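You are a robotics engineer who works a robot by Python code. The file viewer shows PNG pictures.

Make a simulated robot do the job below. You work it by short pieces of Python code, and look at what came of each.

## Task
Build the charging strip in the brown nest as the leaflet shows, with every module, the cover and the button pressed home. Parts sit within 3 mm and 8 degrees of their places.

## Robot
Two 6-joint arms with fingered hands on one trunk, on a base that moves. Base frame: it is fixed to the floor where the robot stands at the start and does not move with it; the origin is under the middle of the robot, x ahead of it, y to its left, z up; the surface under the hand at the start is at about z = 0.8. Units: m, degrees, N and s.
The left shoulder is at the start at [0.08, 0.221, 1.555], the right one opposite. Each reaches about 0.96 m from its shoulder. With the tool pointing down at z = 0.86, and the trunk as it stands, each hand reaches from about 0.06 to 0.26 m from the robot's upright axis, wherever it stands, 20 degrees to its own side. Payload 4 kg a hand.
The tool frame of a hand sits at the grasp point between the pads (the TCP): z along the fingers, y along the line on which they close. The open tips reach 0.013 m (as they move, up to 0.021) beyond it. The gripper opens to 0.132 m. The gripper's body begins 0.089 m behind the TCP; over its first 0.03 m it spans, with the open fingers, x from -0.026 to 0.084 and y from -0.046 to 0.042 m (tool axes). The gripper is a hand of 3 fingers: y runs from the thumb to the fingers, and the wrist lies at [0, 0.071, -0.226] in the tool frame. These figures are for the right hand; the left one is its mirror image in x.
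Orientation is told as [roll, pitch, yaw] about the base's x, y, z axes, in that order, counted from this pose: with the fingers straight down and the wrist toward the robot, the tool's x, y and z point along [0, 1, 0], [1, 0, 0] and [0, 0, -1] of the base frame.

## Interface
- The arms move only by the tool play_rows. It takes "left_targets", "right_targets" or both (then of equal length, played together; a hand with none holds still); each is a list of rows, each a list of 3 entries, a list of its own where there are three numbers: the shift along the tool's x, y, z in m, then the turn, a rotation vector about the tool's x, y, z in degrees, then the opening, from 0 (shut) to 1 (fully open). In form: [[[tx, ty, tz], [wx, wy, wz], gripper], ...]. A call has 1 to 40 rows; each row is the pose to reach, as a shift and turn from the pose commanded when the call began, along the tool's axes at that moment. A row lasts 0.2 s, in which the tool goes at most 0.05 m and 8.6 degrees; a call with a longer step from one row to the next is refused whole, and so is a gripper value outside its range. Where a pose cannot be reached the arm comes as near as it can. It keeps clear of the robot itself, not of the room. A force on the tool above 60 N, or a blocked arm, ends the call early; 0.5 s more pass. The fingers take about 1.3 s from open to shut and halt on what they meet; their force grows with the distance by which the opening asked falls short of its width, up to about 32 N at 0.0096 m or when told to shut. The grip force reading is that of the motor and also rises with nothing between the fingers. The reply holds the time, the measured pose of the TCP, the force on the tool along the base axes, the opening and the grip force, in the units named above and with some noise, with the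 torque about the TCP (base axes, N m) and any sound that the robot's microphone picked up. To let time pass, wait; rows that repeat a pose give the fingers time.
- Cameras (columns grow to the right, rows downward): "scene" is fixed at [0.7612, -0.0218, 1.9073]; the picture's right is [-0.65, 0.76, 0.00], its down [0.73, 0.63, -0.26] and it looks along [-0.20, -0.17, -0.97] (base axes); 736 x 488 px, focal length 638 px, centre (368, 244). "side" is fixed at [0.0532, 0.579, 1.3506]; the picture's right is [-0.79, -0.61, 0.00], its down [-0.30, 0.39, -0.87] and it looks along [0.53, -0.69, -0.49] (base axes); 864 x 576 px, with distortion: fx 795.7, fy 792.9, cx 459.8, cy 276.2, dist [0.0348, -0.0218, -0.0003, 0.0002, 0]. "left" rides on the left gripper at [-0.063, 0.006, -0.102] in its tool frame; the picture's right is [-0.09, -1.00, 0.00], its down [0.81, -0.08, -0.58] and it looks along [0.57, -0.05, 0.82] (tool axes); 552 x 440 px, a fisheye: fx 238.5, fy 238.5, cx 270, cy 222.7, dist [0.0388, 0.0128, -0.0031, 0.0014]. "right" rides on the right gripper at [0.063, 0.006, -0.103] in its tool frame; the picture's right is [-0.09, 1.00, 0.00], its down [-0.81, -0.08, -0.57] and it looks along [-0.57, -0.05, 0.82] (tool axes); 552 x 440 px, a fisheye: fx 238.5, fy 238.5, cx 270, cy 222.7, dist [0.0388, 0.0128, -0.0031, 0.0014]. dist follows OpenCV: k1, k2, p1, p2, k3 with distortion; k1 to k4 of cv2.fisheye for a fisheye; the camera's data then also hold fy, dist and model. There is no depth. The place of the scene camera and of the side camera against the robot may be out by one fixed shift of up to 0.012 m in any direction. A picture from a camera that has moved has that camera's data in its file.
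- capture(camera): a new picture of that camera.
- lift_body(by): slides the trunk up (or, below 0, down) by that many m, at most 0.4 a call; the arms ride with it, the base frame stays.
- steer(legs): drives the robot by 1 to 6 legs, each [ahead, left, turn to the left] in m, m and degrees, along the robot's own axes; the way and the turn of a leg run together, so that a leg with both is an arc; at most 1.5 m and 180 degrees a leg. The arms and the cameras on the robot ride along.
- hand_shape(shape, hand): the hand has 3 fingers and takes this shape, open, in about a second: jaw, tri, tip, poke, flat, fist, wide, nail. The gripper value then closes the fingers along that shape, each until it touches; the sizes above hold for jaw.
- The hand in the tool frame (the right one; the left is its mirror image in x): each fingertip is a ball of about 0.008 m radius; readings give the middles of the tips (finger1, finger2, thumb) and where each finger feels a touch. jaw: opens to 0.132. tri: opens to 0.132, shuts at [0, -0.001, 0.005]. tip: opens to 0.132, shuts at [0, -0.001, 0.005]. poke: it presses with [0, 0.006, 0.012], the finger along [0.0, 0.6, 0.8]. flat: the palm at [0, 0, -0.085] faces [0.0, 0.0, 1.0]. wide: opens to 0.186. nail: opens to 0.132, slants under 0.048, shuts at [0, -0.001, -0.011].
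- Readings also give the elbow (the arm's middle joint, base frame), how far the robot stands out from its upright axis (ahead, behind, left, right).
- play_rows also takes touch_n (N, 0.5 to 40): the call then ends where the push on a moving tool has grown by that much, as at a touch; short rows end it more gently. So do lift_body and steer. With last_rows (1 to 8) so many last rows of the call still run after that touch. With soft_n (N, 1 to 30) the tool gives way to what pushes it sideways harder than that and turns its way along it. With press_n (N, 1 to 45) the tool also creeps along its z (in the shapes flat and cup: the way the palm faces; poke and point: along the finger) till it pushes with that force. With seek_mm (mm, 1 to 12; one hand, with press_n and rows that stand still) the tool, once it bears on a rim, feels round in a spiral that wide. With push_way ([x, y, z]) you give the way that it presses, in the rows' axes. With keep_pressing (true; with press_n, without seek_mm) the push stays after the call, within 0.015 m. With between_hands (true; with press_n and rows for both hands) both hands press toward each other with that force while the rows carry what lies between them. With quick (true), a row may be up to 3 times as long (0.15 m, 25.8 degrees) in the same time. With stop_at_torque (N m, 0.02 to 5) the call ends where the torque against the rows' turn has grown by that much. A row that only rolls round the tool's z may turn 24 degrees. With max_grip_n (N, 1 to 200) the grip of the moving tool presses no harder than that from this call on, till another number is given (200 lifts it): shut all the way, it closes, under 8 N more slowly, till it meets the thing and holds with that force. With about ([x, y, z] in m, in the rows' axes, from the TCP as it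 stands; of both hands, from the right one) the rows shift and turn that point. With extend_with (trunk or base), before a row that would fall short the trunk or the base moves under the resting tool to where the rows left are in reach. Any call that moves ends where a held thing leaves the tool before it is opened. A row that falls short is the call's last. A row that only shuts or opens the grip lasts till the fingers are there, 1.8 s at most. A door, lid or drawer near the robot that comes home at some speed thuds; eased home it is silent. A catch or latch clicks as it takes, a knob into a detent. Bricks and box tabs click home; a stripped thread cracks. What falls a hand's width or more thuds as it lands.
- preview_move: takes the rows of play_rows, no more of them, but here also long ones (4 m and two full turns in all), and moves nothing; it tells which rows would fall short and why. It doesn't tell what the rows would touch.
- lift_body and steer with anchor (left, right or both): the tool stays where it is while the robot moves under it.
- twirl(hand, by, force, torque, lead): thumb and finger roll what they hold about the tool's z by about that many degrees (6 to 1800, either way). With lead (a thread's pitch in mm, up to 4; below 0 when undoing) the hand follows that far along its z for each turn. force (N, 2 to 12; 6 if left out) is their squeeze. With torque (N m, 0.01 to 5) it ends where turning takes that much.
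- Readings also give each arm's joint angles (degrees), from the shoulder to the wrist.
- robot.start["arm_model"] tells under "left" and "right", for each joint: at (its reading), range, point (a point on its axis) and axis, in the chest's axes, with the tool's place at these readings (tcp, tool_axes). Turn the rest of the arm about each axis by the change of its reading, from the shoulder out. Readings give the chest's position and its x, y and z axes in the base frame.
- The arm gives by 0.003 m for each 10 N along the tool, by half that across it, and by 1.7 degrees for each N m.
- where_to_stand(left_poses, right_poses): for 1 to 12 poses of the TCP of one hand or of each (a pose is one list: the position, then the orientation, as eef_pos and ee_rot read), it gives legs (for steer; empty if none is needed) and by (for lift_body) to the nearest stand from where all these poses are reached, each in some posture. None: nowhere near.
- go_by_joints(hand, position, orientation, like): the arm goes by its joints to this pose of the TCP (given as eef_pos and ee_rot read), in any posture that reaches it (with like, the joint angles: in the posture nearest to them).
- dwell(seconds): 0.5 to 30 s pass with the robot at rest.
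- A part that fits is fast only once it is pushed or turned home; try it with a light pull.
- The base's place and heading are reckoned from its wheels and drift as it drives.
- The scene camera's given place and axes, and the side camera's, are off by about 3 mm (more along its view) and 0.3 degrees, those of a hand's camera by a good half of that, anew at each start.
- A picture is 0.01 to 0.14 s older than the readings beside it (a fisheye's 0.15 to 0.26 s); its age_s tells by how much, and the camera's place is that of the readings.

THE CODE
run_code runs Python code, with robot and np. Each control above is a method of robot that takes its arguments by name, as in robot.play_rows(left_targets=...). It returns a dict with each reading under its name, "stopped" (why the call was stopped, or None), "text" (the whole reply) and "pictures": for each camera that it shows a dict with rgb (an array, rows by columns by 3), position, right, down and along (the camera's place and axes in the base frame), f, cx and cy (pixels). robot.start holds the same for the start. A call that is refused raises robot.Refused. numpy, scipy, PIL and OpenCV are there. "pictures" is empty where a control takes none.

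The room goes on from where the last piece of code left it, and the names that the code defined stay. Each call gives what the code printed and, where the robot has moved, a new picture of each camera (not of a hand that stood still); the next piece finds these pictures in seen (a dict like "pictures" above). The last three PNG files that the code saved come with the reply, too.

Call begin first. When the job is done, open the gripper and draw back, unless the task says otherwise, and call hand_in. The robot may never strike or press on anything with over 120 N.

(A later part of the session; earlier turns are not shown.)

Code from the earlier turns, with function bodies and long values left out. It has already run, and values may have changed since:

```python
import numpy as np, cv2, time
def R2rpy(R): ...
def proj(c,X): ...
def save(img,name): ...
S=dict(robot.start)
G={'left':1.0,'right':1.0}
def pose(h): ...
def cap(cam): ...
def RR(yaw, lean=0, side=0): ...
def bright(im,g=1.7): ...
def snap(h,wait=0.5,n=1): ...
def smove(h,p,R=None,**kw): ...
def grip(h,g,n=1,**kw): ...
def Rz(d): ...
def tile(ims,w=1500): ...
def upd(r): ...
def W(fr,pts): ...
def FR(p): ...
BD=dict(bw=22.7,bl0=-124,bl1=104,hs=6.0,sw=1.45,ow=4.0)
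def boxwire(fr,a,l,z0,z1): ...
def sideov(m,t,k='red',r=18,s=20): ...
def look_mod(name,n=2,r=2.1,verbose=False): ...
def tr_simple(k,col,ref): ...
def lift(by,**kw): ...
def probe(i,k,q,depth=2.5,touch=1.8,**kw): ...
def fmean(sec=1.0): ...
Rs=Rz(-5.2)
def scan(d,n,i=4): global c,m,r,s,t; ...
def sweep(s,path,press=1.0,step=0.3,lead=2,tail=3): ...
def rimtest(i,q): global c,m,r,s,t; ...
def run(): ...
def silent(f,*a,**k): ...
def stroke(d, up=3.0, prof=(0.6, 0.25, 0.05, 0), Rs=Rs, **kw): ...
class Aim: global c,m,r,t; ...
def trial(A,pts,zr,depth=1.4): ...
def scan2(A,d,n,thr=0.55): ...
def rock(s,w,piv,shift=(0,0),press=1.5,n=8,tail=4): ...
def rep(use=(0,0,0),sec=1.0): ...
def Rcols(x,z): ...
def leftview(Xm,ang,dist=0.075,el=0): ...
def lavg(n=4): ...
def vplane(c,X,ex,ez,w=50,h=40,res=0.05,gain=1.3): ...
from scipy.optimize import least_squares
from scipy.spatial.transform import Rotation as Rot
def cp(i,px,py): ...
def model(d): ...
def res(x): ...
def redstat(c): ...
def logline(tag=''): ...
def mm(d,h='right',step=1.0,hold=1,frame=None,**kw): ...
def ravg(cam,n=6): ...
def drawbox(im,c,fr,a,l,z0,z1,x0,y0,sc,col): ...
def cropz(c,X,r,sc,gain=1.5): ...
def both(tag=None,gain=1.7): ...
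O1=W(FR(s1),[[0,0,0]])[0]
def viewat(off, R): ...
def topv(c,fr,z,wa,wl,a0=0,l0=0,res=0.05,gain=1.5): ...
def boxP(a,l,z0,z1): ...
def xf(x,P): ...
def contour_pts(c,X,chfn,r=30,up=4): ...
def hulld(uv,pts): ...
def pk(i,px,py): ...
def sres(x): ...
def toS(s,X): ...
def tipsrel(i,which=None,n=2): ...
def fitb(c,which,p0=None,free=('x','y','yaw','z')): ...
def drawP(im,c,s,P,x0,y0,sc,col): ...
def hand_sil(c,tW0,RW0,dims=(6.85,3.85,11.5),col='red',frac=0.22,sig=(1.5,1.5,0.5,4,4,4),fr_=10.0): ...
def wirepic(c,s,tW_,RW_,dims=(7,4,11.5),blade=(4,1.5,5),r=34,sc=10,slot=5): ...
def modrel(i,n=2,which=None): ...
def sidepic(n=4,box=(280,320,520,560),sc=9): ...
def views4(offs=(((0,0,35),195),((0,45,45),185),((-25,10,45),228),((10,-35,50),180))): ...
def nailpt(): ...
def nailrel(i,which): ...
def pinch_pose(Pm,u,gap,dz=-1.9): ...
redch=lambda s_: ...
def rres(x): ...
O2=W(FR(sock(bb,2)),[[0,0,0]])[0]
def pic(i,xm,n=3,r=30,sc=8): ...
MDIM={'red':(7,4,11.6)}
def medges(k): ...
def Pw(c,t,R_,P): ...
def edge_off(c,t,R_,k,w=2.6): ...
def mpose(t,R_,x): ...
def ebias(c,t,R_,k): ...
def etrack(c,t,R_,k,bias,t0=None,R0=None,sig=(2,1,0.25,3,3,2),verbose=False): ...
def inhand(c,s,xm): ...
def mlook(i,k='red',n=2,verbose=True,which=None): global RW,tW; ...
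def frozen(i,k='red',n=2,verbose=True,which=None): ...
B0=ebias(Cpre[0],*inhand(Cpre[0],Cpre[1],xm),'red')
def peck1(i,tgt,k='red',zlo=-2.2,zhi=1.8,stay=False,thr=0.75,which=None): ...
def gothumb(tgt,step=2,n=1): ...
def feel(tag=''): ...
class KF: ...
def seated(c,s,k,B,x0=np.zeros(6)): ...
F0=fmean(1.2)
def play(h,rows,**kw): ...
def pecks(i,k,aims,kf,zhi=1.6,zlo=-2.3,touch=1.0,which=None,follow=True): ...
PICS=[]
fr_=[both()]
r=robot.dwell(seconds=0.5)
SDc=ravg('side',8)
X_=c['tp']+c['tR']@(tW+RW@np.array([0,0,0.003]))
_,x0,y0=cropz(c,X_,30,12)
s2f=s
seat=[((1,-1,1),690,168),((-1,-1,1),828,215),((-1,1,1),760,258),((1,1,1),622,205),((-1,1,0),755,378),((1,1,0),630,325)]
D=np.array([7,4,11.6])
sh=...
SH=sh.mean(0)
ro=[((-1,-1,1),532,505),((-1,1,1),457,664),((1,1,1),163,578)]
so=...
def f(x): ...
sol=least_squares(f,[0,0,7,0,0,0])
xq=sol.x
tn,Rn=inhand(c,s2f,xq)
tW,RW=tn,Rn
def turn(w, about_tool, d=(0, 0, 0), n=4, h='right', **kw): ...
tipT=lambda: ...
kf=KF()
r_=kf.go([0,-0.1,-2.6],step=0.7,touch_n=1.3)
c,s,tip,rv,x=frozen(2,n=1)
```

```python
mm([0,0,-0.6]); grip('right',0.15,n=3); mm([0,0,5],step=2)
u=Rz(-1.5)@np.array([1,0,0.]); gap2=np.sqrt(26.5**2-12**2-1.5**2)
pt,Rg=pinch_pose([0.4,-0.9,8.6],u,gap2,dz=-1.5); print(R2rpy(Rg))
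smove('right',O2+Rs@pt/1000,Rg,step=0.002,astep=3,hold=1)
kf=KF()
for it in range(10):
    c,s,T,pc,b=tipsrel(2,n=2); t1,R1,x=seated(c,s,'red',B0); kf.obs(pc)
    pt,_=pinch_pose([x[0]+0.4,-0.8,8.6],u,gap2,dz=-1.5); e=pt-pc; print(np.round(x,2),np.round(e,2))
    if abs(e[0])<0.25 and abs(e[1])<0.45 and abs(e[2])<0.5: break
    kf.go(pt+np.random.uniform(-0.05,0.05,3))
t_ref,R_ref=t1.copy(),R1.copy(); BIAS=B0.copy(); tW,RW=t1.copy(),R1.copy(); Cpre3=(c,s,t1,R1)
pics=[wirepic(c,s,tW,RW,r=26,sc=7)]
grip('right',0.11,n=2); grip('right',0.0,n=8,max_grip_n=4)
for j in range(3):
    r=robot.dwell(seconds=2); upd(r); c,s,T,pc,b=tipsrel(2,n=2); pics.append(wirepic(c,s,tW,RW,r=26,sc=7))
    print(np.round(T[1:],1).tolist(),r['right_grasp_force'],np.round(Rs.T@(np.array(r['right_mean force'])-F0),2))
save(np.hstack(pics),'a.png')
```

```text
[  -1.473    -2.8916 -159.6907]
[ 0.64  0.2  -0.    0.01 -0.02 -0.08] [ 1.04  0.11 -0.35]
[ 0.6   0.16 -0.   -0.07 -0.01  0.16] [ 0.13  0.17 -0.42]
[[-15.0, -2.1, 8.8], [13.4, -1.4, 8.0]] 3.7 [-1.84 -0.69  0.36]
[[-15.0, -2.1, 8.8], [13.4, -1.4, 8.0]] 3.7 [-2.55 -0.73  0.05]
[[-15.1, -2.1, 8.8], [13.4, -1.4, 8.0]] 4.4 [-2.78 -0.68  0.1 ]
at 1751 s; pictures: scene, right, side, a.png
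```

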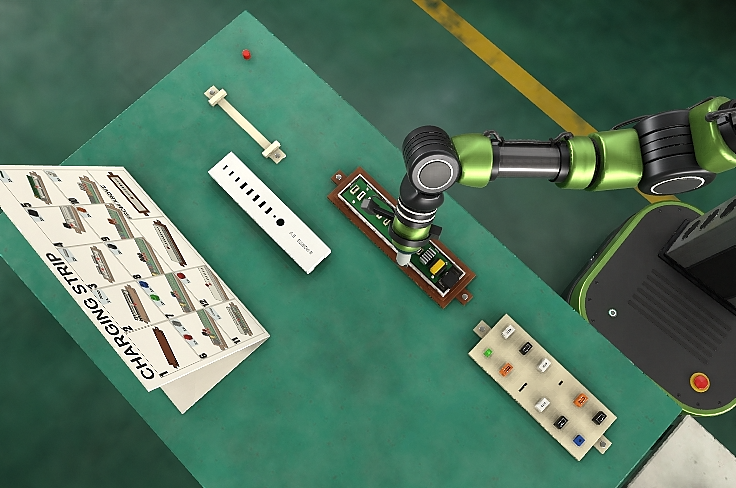

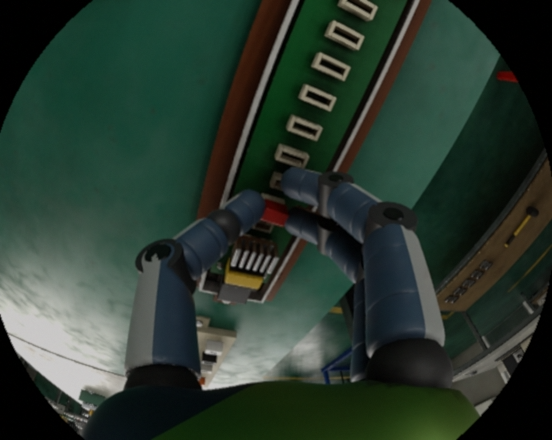

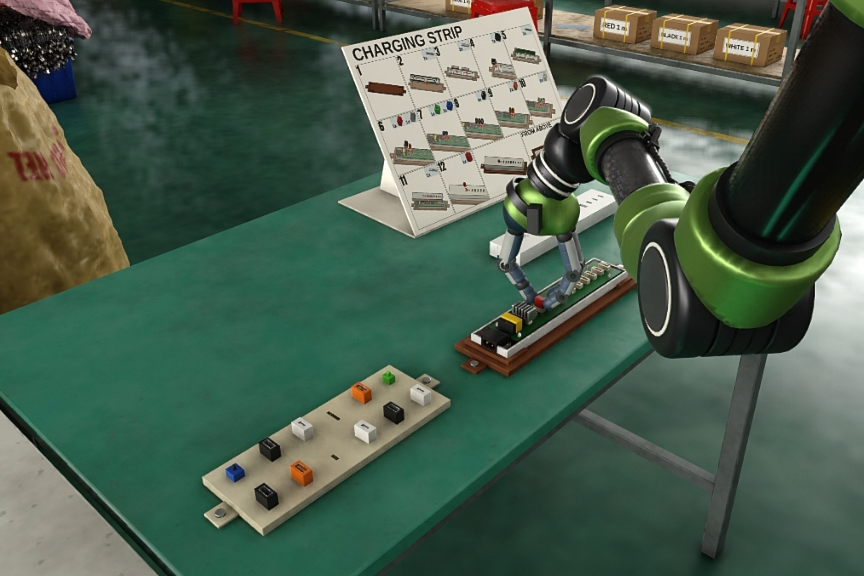

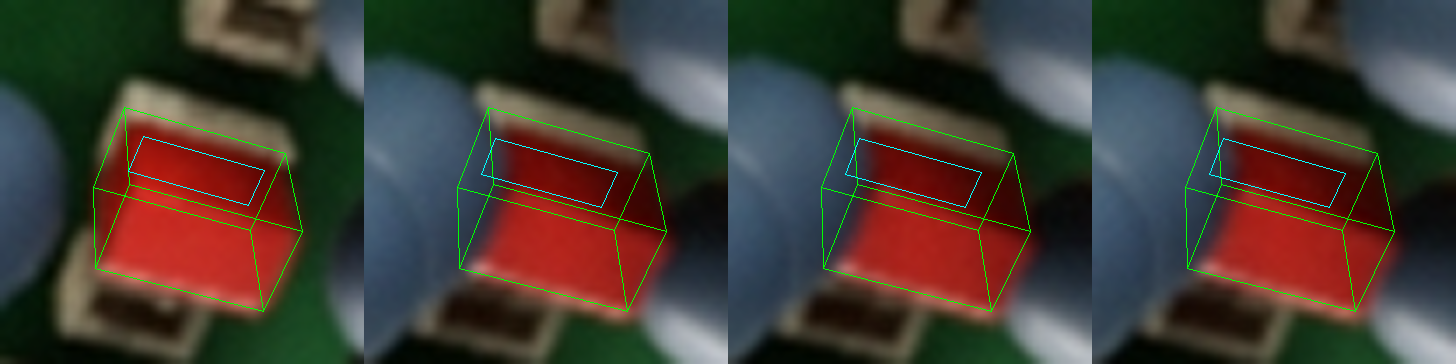

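```python
grip('right',0.15,n=3)
def pinch_pose(Pm,u,gap,dz=-1.5,lean=0):
    ut=np.array([12,-gap,dz]); ut/=np.linalg.norm(ut); M=np.array([-6,0.0,4.4])
    u=np.array(u,float); u/=np.linalg.norm(u); uw=Rs@u
    R0=RR(180); v=R0@ut
    R0=Rz(np.degrees(np.arctan2(uw[1],uw[0])-np.arctan2(v[1],v[0])))@R0; v=R0@ut
    ax=np.cross(v,uw); R=Rot.from_rotvec(ax/np.linalg.norm(ax)*np.arcsin(np.linalg.norm(ax))).as_matrix()@R0
    R=Rot.from_rotvec(-np.radians(lean)*uw).as_matrix()@R
    return np.array(Pm)-Rs.T@R@M,R
pt,Rg=pinch_pose([0,-0.8,9.0],u,gap2,lean=5); print(R2rpy(Rg))
smove('right',O2+Rs@pt/1000,Rg,step=0.002,astep=3,hold=1)
kf=KF()
for it in range(10):
    c,s,T,pc,b=tipsrel(2,n=2); t1,R1,x=seated(c,s,'red',B0); kf.obs(pc)
    pt,_=pinch_pose([x[0]+0.4,-0.8,9.0],u,gap2,lean=5); e=pt-pc; print(np.round(x,2),np.round(e,2))
    if abs(e[0])<0.25 and abs(e[1])<0.45 and abs(e[2])<0.4: break
    kf.go(pt+np.random.uniform(-0.05,0.05,3))
t_ref,R_ref=t1.copy(),R1.copy(); BIAS=B0.copy(); tW,RW=t1.copy(),R1.copy(); Cpre3=(c,s,t1,R1)
pics=[wirepic(c,s,tW,RW,r=26,sc=7)]; sp=[sidepic(5,box=(288,314,527,553),sc=14)]
F0=fmean(1.0)
grip('right',0.11,n=2); grip('right',0.0,n=8,max_grip_n=4)
for j in range(3):
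    r=robot.dwell(seconds=2); upd(r); c,s,T,pc,b=tipsrel(2,n=2); pics.append(wirepic(c,s,tW,RW,r=26,sc=7)); sp.append(sidepic(5,box=(288,314,527,553),sc=14))
    print(np.round(T,1).tolist(),r['right_grasp_force'],np.round(Rs.T@(np.array(r['right_mean force'])-F0),2),r.get('right_touch'))
save(np.vstack([np.hstack(pics),np.hstack(sp)]),'a.png')
```

```text
[   2.9986   -5.1512 -160.0045]
[-0.08  0.06 -0.   -0.34 -0.02  1.79] [ 0.16 -0.28 -0.69]
[-0.09  0.11  0.01 -0.28  0.01  1.04] [-0.07  0.14 -0.25]
[[2.2, -19.5, 10.9], [-13.8, -1.2, 8.1], [12.1, -1.6, 8.7]] 4.5 [-0.29  0.13  0.15] [None, [-0.0093, 0.0076, 0.005], [-0.0033, -0.0046, 0.0047]]
[[2.2, -19.6, 10.9], [-13.7, -1.2, 8.1], [12.1, -1.6, 8.7]] 4.1 [-0.33  0.04  0.16] [None, [-0.0087, 0.0086, 0.0047], [-0.0029, -0.0054, 0.0055]]
[[2.1, -19.6, 10.6], [-14.2, -1.1, 9.3], [14.4, -0.3, 8.5]] 4.1 [-0.26 -0.22 -0.11] [None, [-0.009, 0.0064, 0.0052], [-0.0037, -0.0054, 0.0049]]
at 1767 s; pictures: scene, right, side, a.png
```

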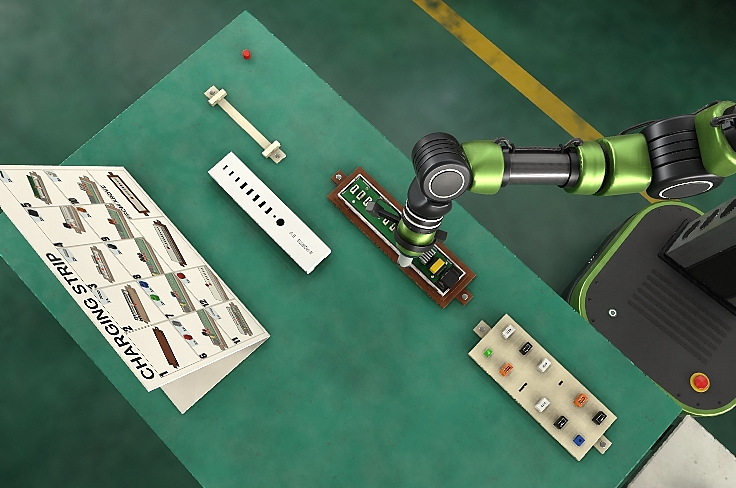

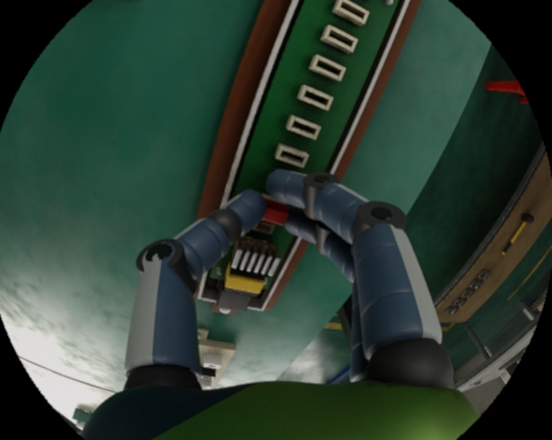

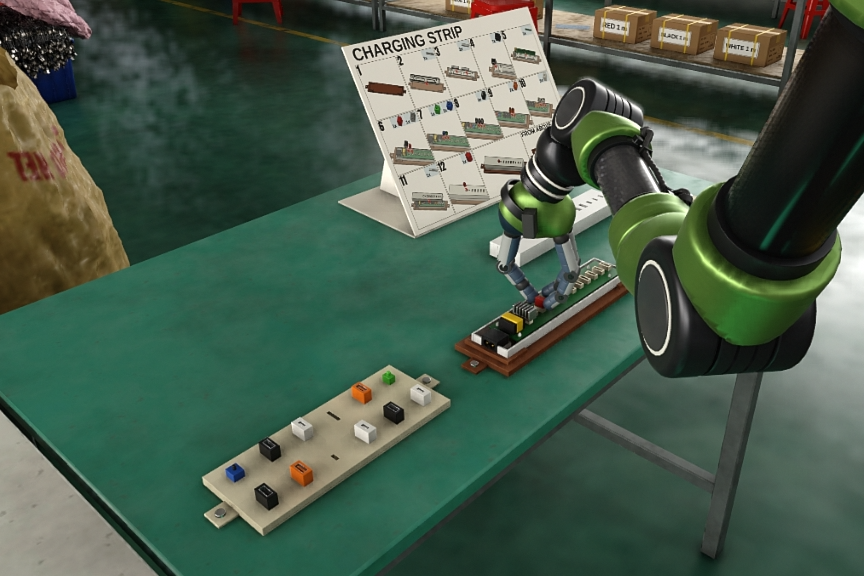

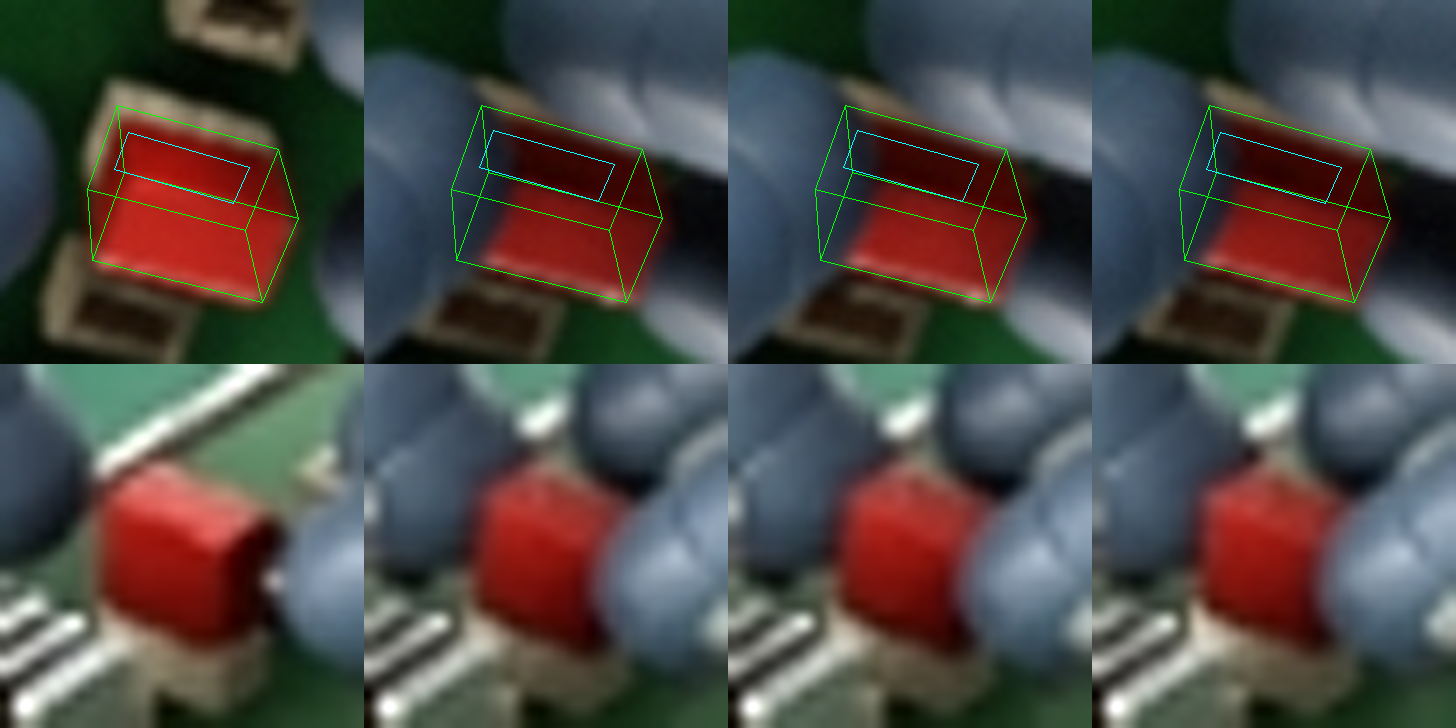

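```python
t1,R1,x=etrack(c,t_ref,R_ref,'red',B0,sig=(2,0.3,0.1,0.5,0.3,1.0),verbose=True); print(np.round(x,2))
tW,RW=mpose(t_ref,R_ref,np.array([x[0],x[1],0,0,0,x[5]])); BIAS=ebias(c,tW,RW,'red')
mm([0,0,6.0],step=1.5); c,s,tip,rv,x=frozen(2); BIAS=ebias(c,tW,RW,'red')
def hover(i,k,tgt,kf,zh=0.55,tola=0.15,toll=0.35,nmax=8,which=None):
    for it in range(nmax):
        c,s,tip,rv,x=frozen(i,k,verbose=False,n=1,which=which); kf.obs(tip)
        if abs(tip[0]-tgt[0])<tola and abs(tip[1]-tgt[1])<toll and abs(tip[2]-zh)<0.45: break
        if it<nmax-1: kf.go(np.r_[tgt,zh]+np.random.uniform(-0.04,0.04,3),q=0.1,step=3)
    return c,s,tip,x,it
def plunge(i,k,tgt,kf,depth=2.4,stay=False,which=None,**kw):
    c,s,tip0,x0,it=hover(i,k,tgt,kf,which=which,**kw)
    mm([0,0,-depth],step=9,hold=1)
    F=Rs.T@(fmean(0.6)-F0)
    c,s,tip,rv,x=frozen(i,k,verbose=False,n=1,which=which)
    ok=F[2]<0.7 and x[1]-x0[1]<0.35
    print(i,'hover',np.round(tip0,2),it,'to',np.round(tip,2),'F',np.round(F,2),'drift0',np.round(x0[:2],2),'drift',np.round(x[:2],2),'FREE' if ok else 'blocked')
    PICS.append(wirepic(c,s,tW,RW,dims=MDIM[k],r=26,sc=7,slot=BD['a%d'%min(i,4)]))
    if not(ok and stay): mm([0,0,depth+0.8],step=9); kf.m[2]+=0.8
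    return ok
kf=KF(); PICS=[]; F0=fmean(1.2)
for a_ in (0.9,-1.0,1.4,-1.5): plunge(2,'red',(a_,0),kf,tola=0.25)
save(np.hstack(PICS),'a.png')
```

```text
res [-0.04  0.39  0.   -0.29  0.19  0.09  0.24 -0.01 -0.29] g [8, 12, 16, 6, 14, 13, 13, 9, 8]
[-0.17 -0.09 -0.   -3.9   0.03 -0.41]
tip [-0.34 -0.64  0.52] rot [-0.3 -0.1  0.7] drift [ 0.    0.01 -0.06  0.26  1.27 -0.49] gf 4.0 fit 349 0.14
2 hover [ 1.06 -0.02  0.58] 4 to [ 0.64  0.14 -1.87] F [0.22 0.39 0.2 ] drift0 [-0.42 -0.11] drift [-0.44 -0.06] FREE
2 hover [-1.02 -0.24  0.63] 1 to [-1.67 -0.3  -2.25] F [0.24 0.43 1.48] drift0 [-0.4  -0.08] drift [-0.48  0.13] blocked
2 hover [ 1.2  -0.08  0.53] 2 to [ 1.4  -0.05 -2.24] F [ 0.    0.06 -0.18] drift0 [-0.29 -0.06] drift [-0.27 -0.06] FREE
2 hover [-1.67 -0.04  0.48] 1 to [-1.53 -0.44 -1.03] F [-0.05  0.35  0.37] drift0 [-0.26 -0.03] drift [-0.31 -0.  ] FREE
at 1790 s; pictures: scene, right, side, a.png
```

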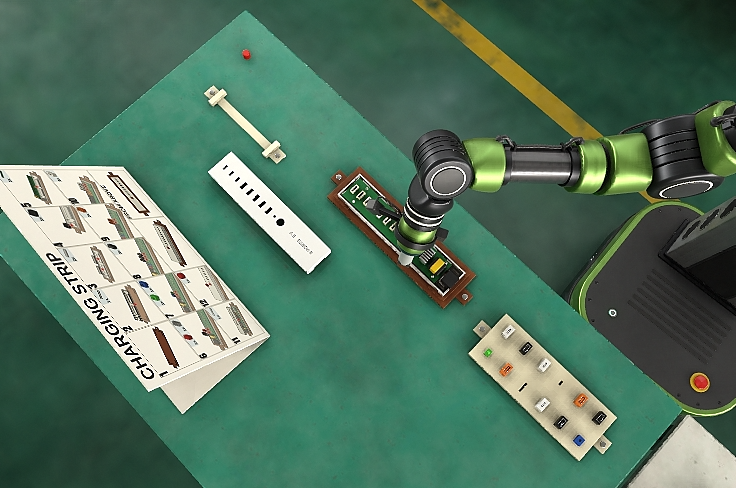

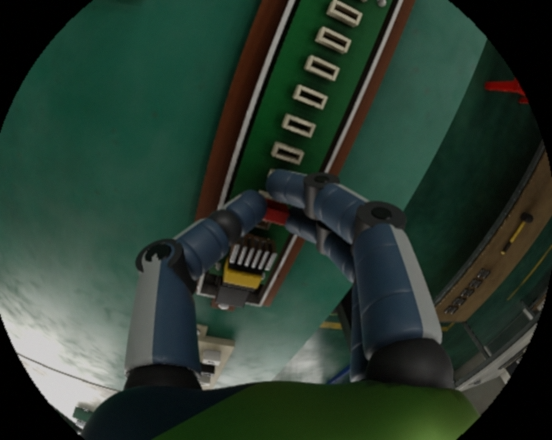

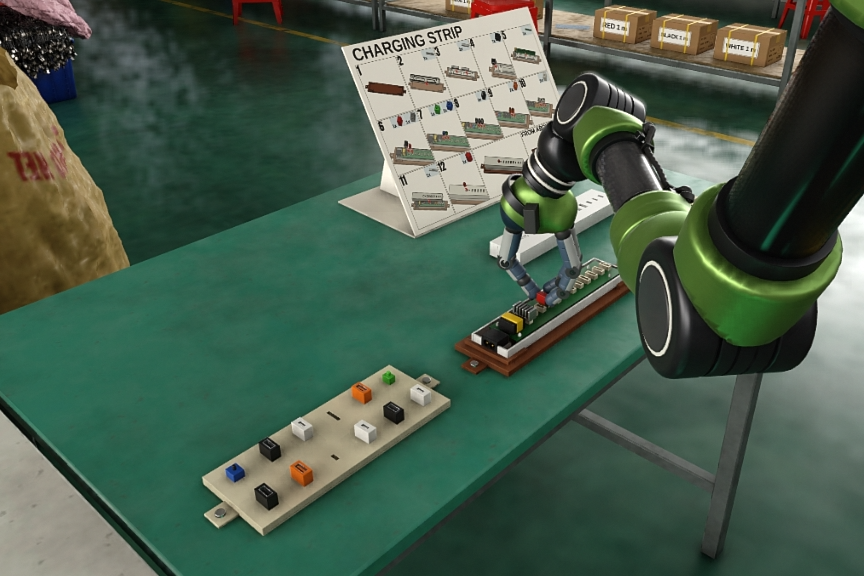

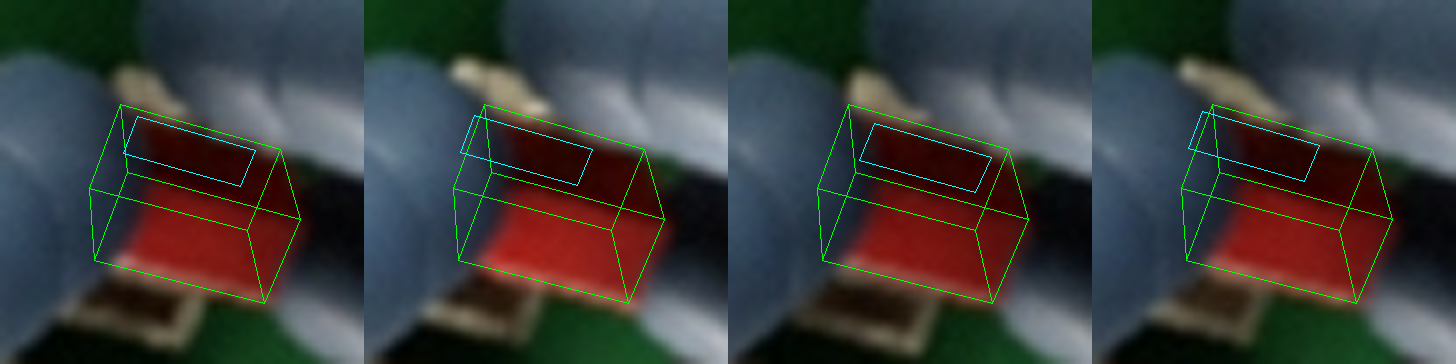

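```python
mm([0,0,1.5]); kf.m[2]+=1.5; kf.m[1]-=15.03
kf.go([0.3,0,2.5],step=2.5); PICS=[]
for z in (1.5,0.5):
    c,s,tip,rv,x=frozen(1,n=1); kf.obs(tip); kf.go([0.3,0,z])
r=robot.dwell(seconds=1.0); upd(r); print(np.round(Rs.T@(np.array(r['right_mean force'])-F0),2),r.get('right_touch'))
ok=plunge(1,'red',(0.3,0),kf,stay=True,zh=0.2,depth=2.4)
save(np.hstack(PICS),'a.png')
```

```text
tip [0.15 0.08 2.07] rot [-0.4 -0.1  0.7] drift [-0.26 -0.09  0.05 -0.11 -3.18  0.33] gf 3.9 fit 339 0.14
tip [ 0.17 -0.01  2.11] rot [-0.4 -0.1  0.7] drift [-0.24 -0.09  0.04 -0.47 -3.66  0.57] gf 4.0 fit 335 0.14
[-0.12  0.11  0.69] [None, [-0.0096, 0.0082, 0.0058], [-0.0025, -0.005, 0.0035]]
1 hover [0.36 0.16 0.05] 4 to [ 0.61 -0.19 -1.41] F [0.21 0.47 2.68] drift0 [-0.15  0.12] drift [-0.6   0.36] blocked
at 1803 s; pictures: scene, right, side, a.png
```

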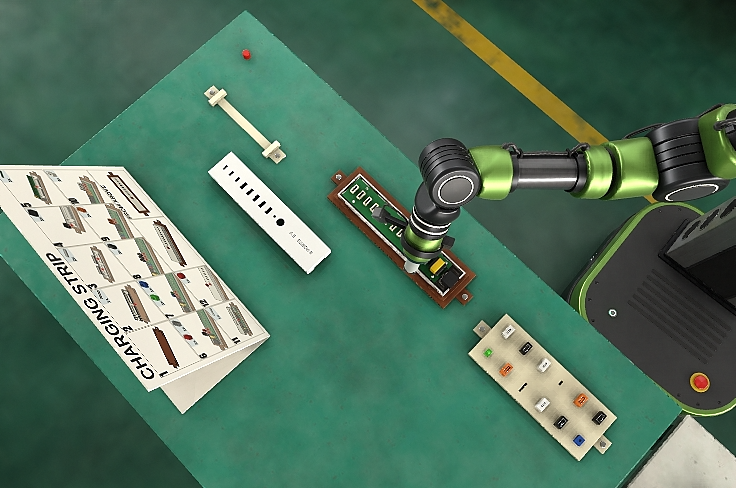

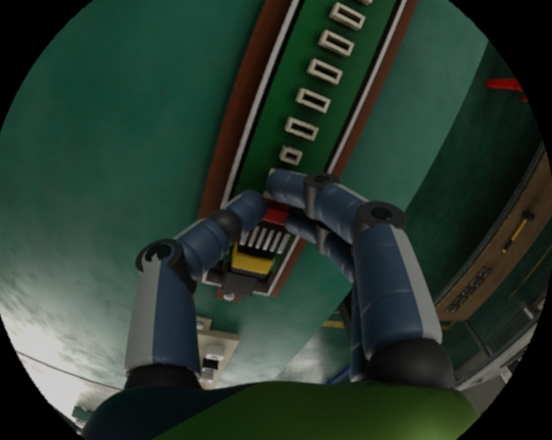

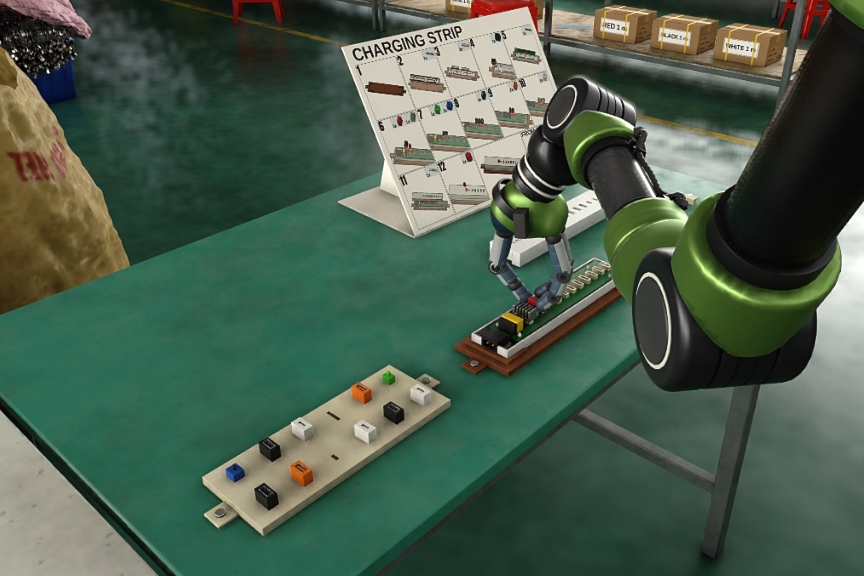

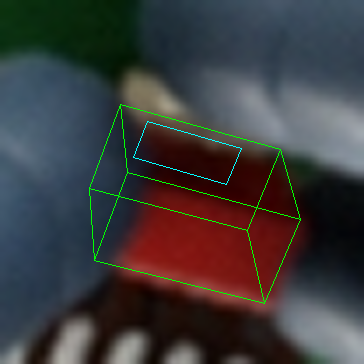

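```python
def level(i,tgt,kf,zs=(0.4,-0.9,-2.2),k='red',which=None,fmax=1.0):
    kf.go(np.r_[kf.m[:2],3.0],step=3,hold=0); kf.go(np.r_[tgt,3.0],step=3)
    c,s,tip,rv,x0=frozen(i,k,verbose=False,n=1,which=which); kf.obs(tip); out=[]
    for z in zs:
        kf.go(np.r_[tgt,z],step=1.5); F=Rs.T@(fmean(0.8)-F0)
        c,s,tip,rv,x=frozen(i,k,verbose=False,n=1,which=which); out.append((np.round(tip,1).tolist(),round(float(F[2]),2)))
        if F[2]>fmax: break
    kf.go(np.r_[tgt,3.0],step=4,hold=0)
    print(i,tgt,out,'drift0',np.round(x0[:2],2),'level',round(tip[2]+F[2]/1.05,2) if F[2]>0.6 else 'none')
F0=fmean(1.2)
c,s,tip,rv,x=frozen(1,n=1); kf=KF(); kf.obs(tip)
for tg in ((0.3,-2.6),(0.3,-1.2),(0.3,-5.0)): level(1,tg,kf)
kf.m[1]+=15.03
for tg in ((0.3,2.6),(0.3,-2.6)): level(2,tg,kf)
```

```text
tip [0.44 0.   0.95] rot [-0.3 -0.1  0.5] drift [-0.08 -0.03  0.03  0.22 -4.41  0.59] gf 4.4 fit 329 0.14
1 (0.3, -2.6) [([-0.0, -3.0, 0.7], 0.09), ([0.4, -2.5, -0.4], 0.83), ([0.1, -2.1, -0.9], 2.8)] drift0 [-0.13 -0.01] level 1.79
1 (0.3, -1.2) [([0.1, -0.8, 0.7], 0.91), ([-0.3, -0.5, -0.4], 1.3)] drift0 [-0.06  0.01] level 0.87
1 (0.3, -5.0) [([0.3, -4.9, -0.1], -0.25), ([-0.2, -4.8, -1.8], 0.07), ([0.3, -4.5, -3.0], 0.27)] drift0 [ 0.01 -0.03] level none
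2 (0.3, 2.6) [([0.2, 2.6, 0.3], -0.08), ([0.5, 2.1, -0.4], 1.66)] drift0 [-0.01  0.04] level 1.22
2 (0.3, -2.6) [([0.1, -2.0, 0.1], 0.12), ([0.4, -2.4, -0.7], 1.31)] drift0 [-0.07  0.07] level 0.53
at 1840 s; pictures: scene, right, side
```

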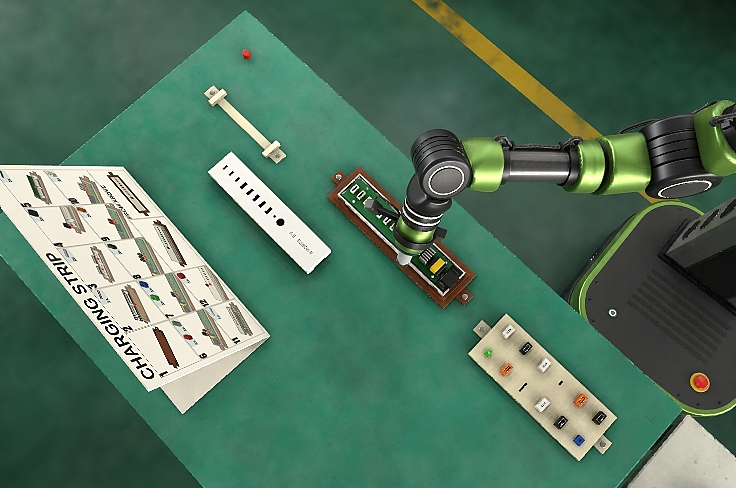

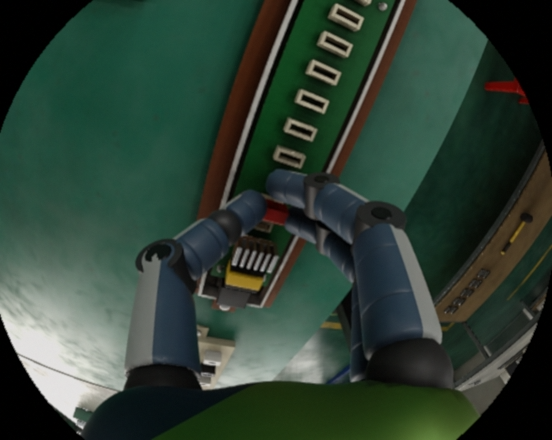

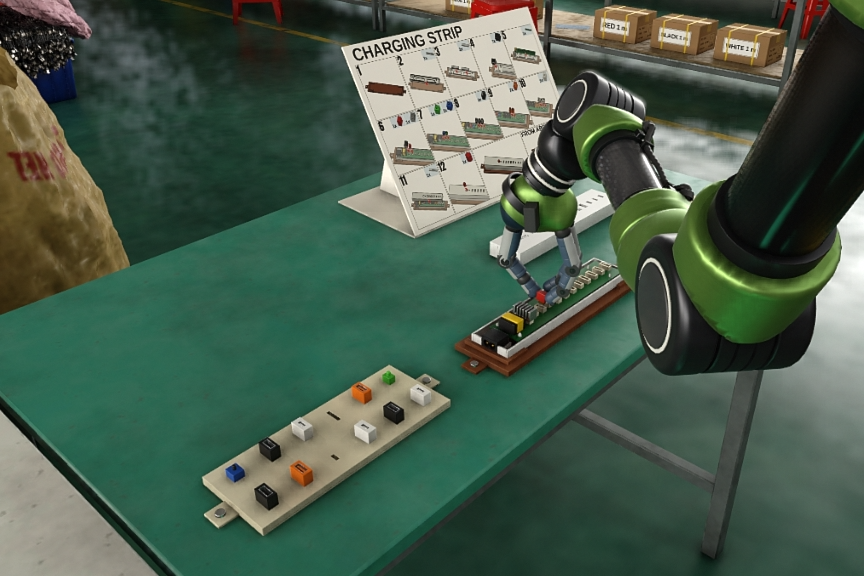

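```python
kf.m[1]-=15.03
F0=fmean(1.2)
for tg in ((-2.9,0),(3.4,0),(0.2,0)): level(1,tg,kf,zs=(2.2,1.4,0.6,-0.3),fmax=1.3)
```

```text
1 (-2.9, 0) [([-3.2, 0.1, 1.8], -0.2), ([-3.0, -0.4, 1.3], -0.45), ([-3.1, -0.7, 0.3], -0.44), ([-3.6, -0.5, -0.2], -0.18)] drift0 [-0.08  0.06] level none
1 (3.4, 0) [([3.6, 0.3, 1.8], -0.25), ([3.5, 0.0, 1.0], -0.1), ([3.0, 0.2, 0.2], -0.11), ([3.2, -0.3, -0.3], -0.35)] drift0 [-0.06  0.01] level none
1 (0.2, 0) [([0.2, -0.7, 2.3], -0.16), ([0.4, 0.3, 1.6], -0.34), ([0.2, -0.1, 0.9], -0.01), ([0.2, -0.0, 0.9], 0.27)] drift0 [-0.04  0.01] level none
at 1872 s; pictures: scene, right, side
```

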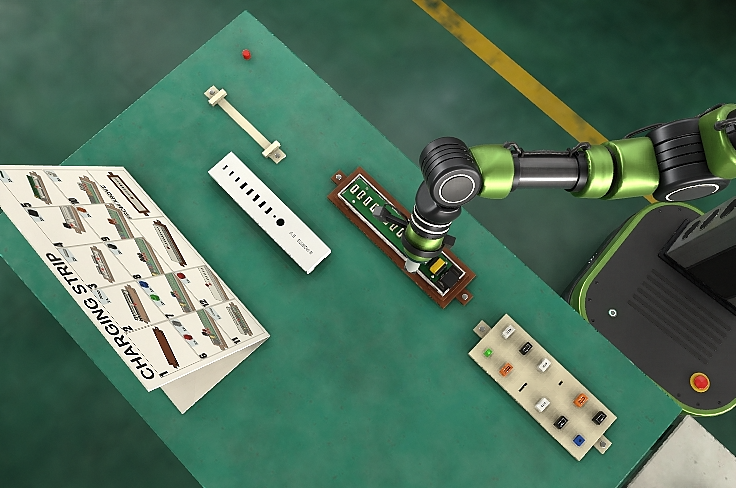

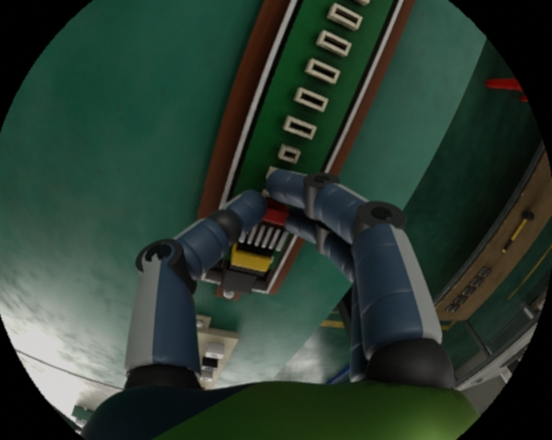

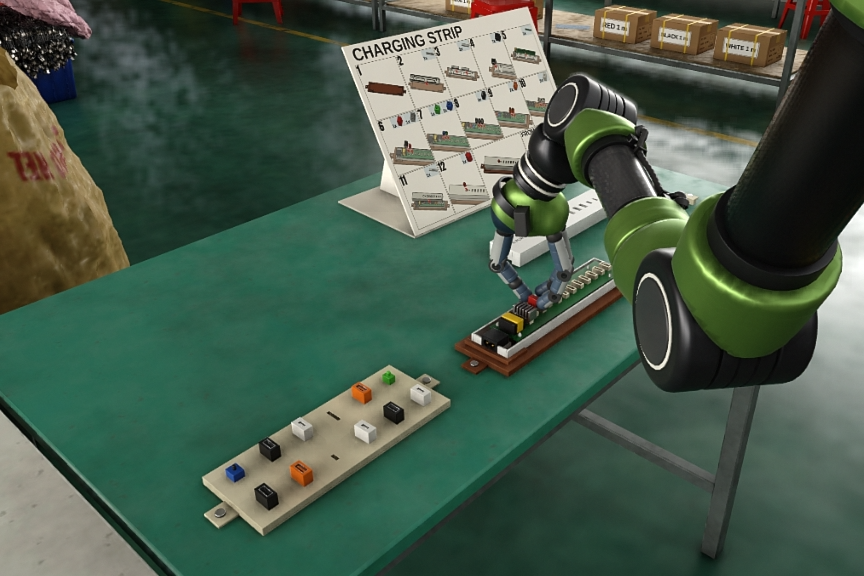

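```python
def sidetop(n=3):
    im=np.mean([cap('side')['rgb'][290:312,522:545].astype(float) for _ in range(n)],0)
    rd=np.clip(im[...,0]-0.6*(im[...,1]+im[...,2]),0,None); w=np.clip(rd/ (0.6*np.percentile(rd,97)),0,1)**2
    cols=np.where(w.sum(0)>0.6*w.sum(0).max())[0]; yy=np.arange(w.shape[0])
    # top boundary: first crossing per column
    tops=[]
    for j in range(7,13):
        p=w[:,j]; i0=np.argmax(p>0.5); tops.append(i0-1+(0.5-p[i0-1])/(p[i0]-p[i0-1]+1e-6))
    return np.mean(tops),im
F0=fmean(2.0); SP=[]
c,s,tip,rv,x=frozen(1,n=1,verbose=False); kf.obs(tip); kf.go([0.2,0,2.2])
def rec(tag,sec=1.0):
    F=Rs.T@(fmean(sec)-F0); c,s,tip,rv,x=frozen(1,n=1,verbose=False); ty_,im=sidetop(); SP.append(im)
    print(tag,'tip',np.round(tip,2),'F',np.round(F,2),'drift',np.round(x[:2],2),'sideY',round(ty_,2)); return F
for it in range(10):
    F=rec('dn')
    if F[2]>3.4: break
    mm([0,0,-0.8])
rec('hold',3)
for j in range(it+1):
    mm([0,0,0.8]); rec('up')
save(tile([cv2.resize(bright(x_.astype(np.uint8),1.4),None,fx=10,fy=10,interpolation=cv2.INTER_CUBIC) for x_ in SP]),'a.png')
```

```text
dn tip [0.77 0.21 2.38] F [-0.01  0.22 -0.17] drift [-0.   -0.05] sideY 5.65
dn tip [ 0.57 -0.07  1.31] F [-0.07  0.12  0.09] drift [-0.05  0.01] sideY 6.25
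dn tip [0.19 0.2  0.91] F [0.52 0.23 0.2 ] drift [-0.    0.02] sideY 6.52
dn tip [ 0.36 -0.23  0.66] F [-0.12  0.6   0.45] drift [-0.14  0.06] sideY 6.49
dn tip [ 0.48 -0.59 -0.33] F [-0.22  0.37  1.67] drift [-0.32  0.24] sideY 6.98
dn tip [ 0.54  0.5  -1.02] F [-0.3   0.    2.19] drift [-0.49  0.28] sideY 7.27
dn tip [ 0.71  0.15 -1.48] F [-0.44  0.28  2.75] drift [-0.56  0.31] sideY 7.17
dn tip [ 0.5   0.28 -1.73] F [0.27 0.16 3.14] drift [-0.6   0.37] sideY 7.43
dn tip [ 0.66 -0.15 -2.58] F [0.1  0.14 4.2 ] drift [-1.09  0.62] sideY 7.52
hold tip [ 0.61 -0.14 -2.73] F [-0.16  0.06  3.97] drift [-1.01  0.56] sideY 7.61
up tip [ 0.23  0.21 -2.39] F [ 0.58 -0.42  2.14] drift [-0.71  0.41] sideY 7.56
up tip [ 0.43 -0.13 -2.28] F [0.17 0.49 1.48] drift [-0.73  0.42] sideY 7.58
up tip [ 0.53 -0.44 -1.73] F [-0.38  0.67  0.05] drift [-0.44  0.2 ] sideY 7.69
up tip [ 0.31 -0.14 -1.46] F [ 0.52  0.29 -0.69] drift [-0.35  0.06] sideY 7.47
up tip [ 0.58  0.15 -0.62] F [-0.23  0.17 -0.79] drift [-0.36  0.05] sideY 7.14
up tip [ 0.56  0.15 -0.59] F [ 0.23  0.1  -1.  ] drift [-0.31  0.05] sideY 7.15
up tip [0.79 0.11 0.33] F [ 0.07  0.22 -1.08] drift [-0.29  0.05] sideY 6.12
up tip [0.91 0.21 0.87] F [ 0.55  0.12 -0.76] drift [-0.28  0.03] sideY 5.42
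up tip [0.93 0.21 0.92] F [-0.05  0.39 -0.91] drift [-0.33  0.11] sideY 5.45
at 1915 s; pictures: scene, side, a.png
```

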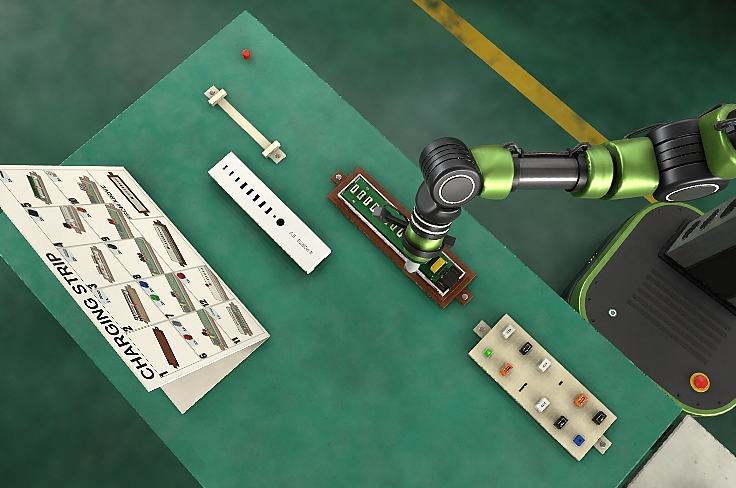

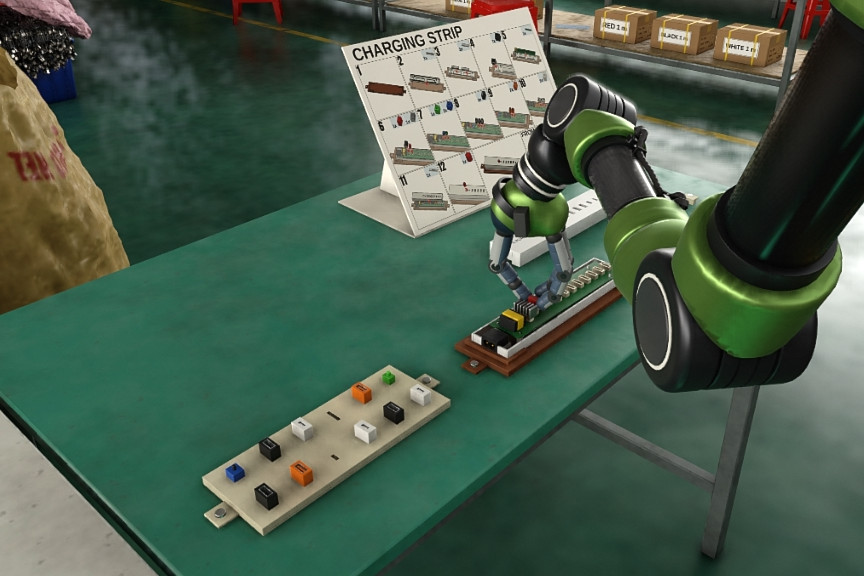

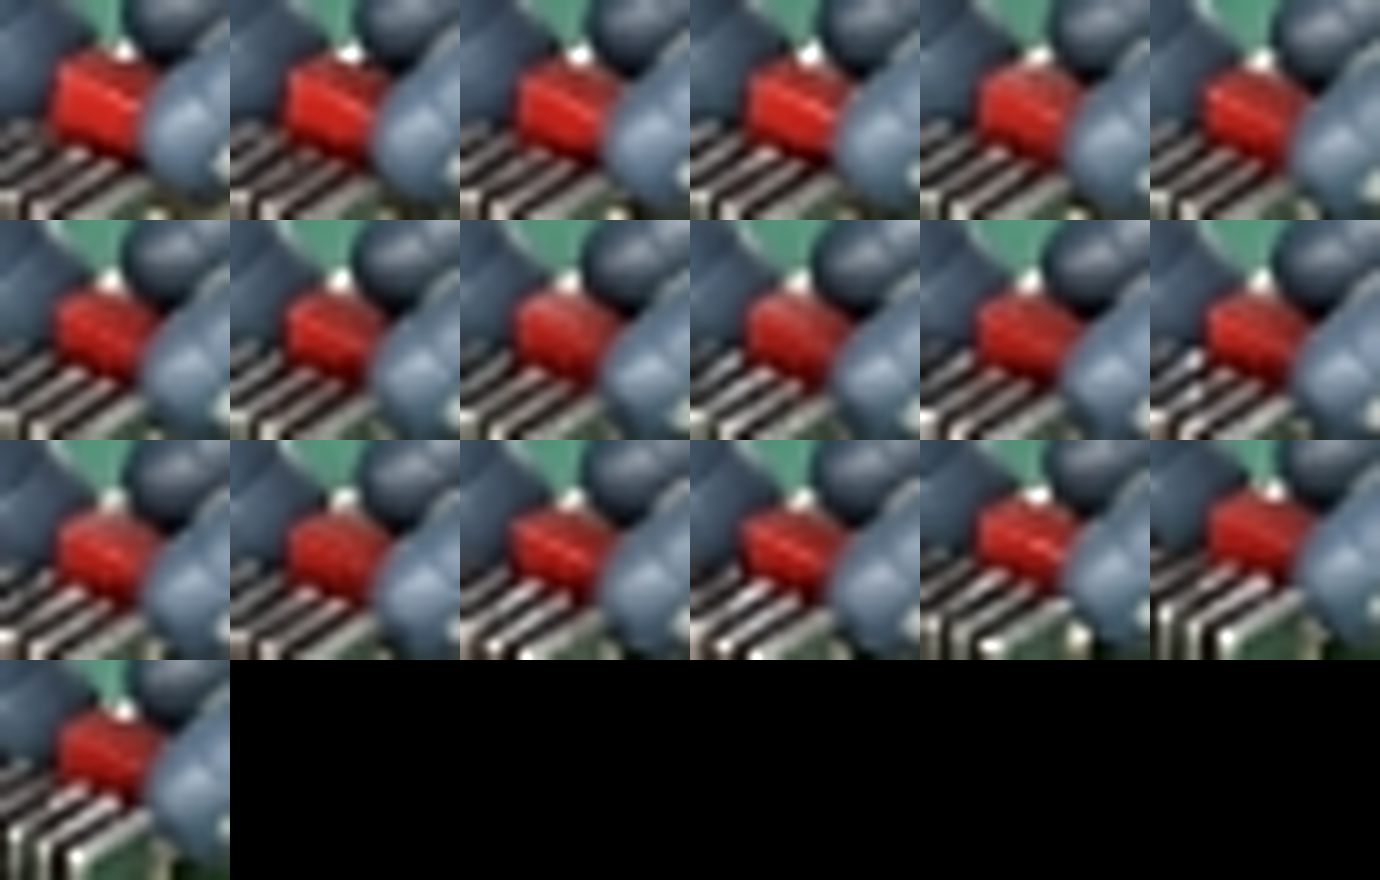

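```python
SP=[]
for it in range(9):
    mm([-0.03,-0.02,-0.8]); F=rec('dn',0.6)
    if F[2]>3.3: break
mm([0,0,1.2]); rec('ease',0.6)
grip('right',0.13,n=3); rec('open',0.6)
mm([0,-1,6],step=2); mm([0,0,16],step=4)
c=snap('right',n=3)
save(np.hstack([cropz(c,O1+np.array([0,0,0.008]),45,8,1.7)[0],sidepic(6,box=(285,357,480,570),sc=10)]),'a.png')
```

```text
dn tip [ 0.77 -0.05  0.6 ] F [-0.32  0.4  -0.71] drift [-0.29  0.05] sideY 5.87
dn tip [ 0.73 -0.02  0.58] F [-0.05  0.35 -0.38] drift [-0.26  0.08] sideY 5.85
dn tip [0.3  0.2  0.13] F [ 0.21  0.39 -0.76] drift [-0.21  0.05] sideY 6.44
dn tip [ 0.24 -0.27 -0.14] F [ 0.48  0.51 -0.61] drift [-0.29  0.12] sideY 6.76
dn tip [-0.07 -0.   -0.43] F [0.41 0.57 0.5 ] drift [-0.42  0.26] sideY 6.72
dn tip [ 0.3  -0.63 -1.33] F [-0.08  0.21  2.21] drift [-0.72  0.44] sideY 7.35
dn tip [-0.08 -0.37 -1.99] F [0.1  0.31 2.69] drift [-0.81  0.46] sideY 7.53
dn tip [-0.09 -0.38 -2.09] F [-0.15 -0.18  2.4 ] drift [-0.81  0.46] sideY 7.44
dn tip [-0.46 -2.99 -4.19] F [-0.12  0.27  2.8 ] drift [-0.99  0.51] sideY 7.89
ease tip [ 0.24 -0.62 -2.12] F [0.23 0.32 2.7 ] drift [-0.97  0.52] sideY 7.72
open tip [ 0.19 -0.3  -2.6 ] F [ 0.12 -0.04 -0.04] drift [-2.44  0.3 ] sideY 7.99
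at 1937 s; pictures: scene, right, side, a.png
```

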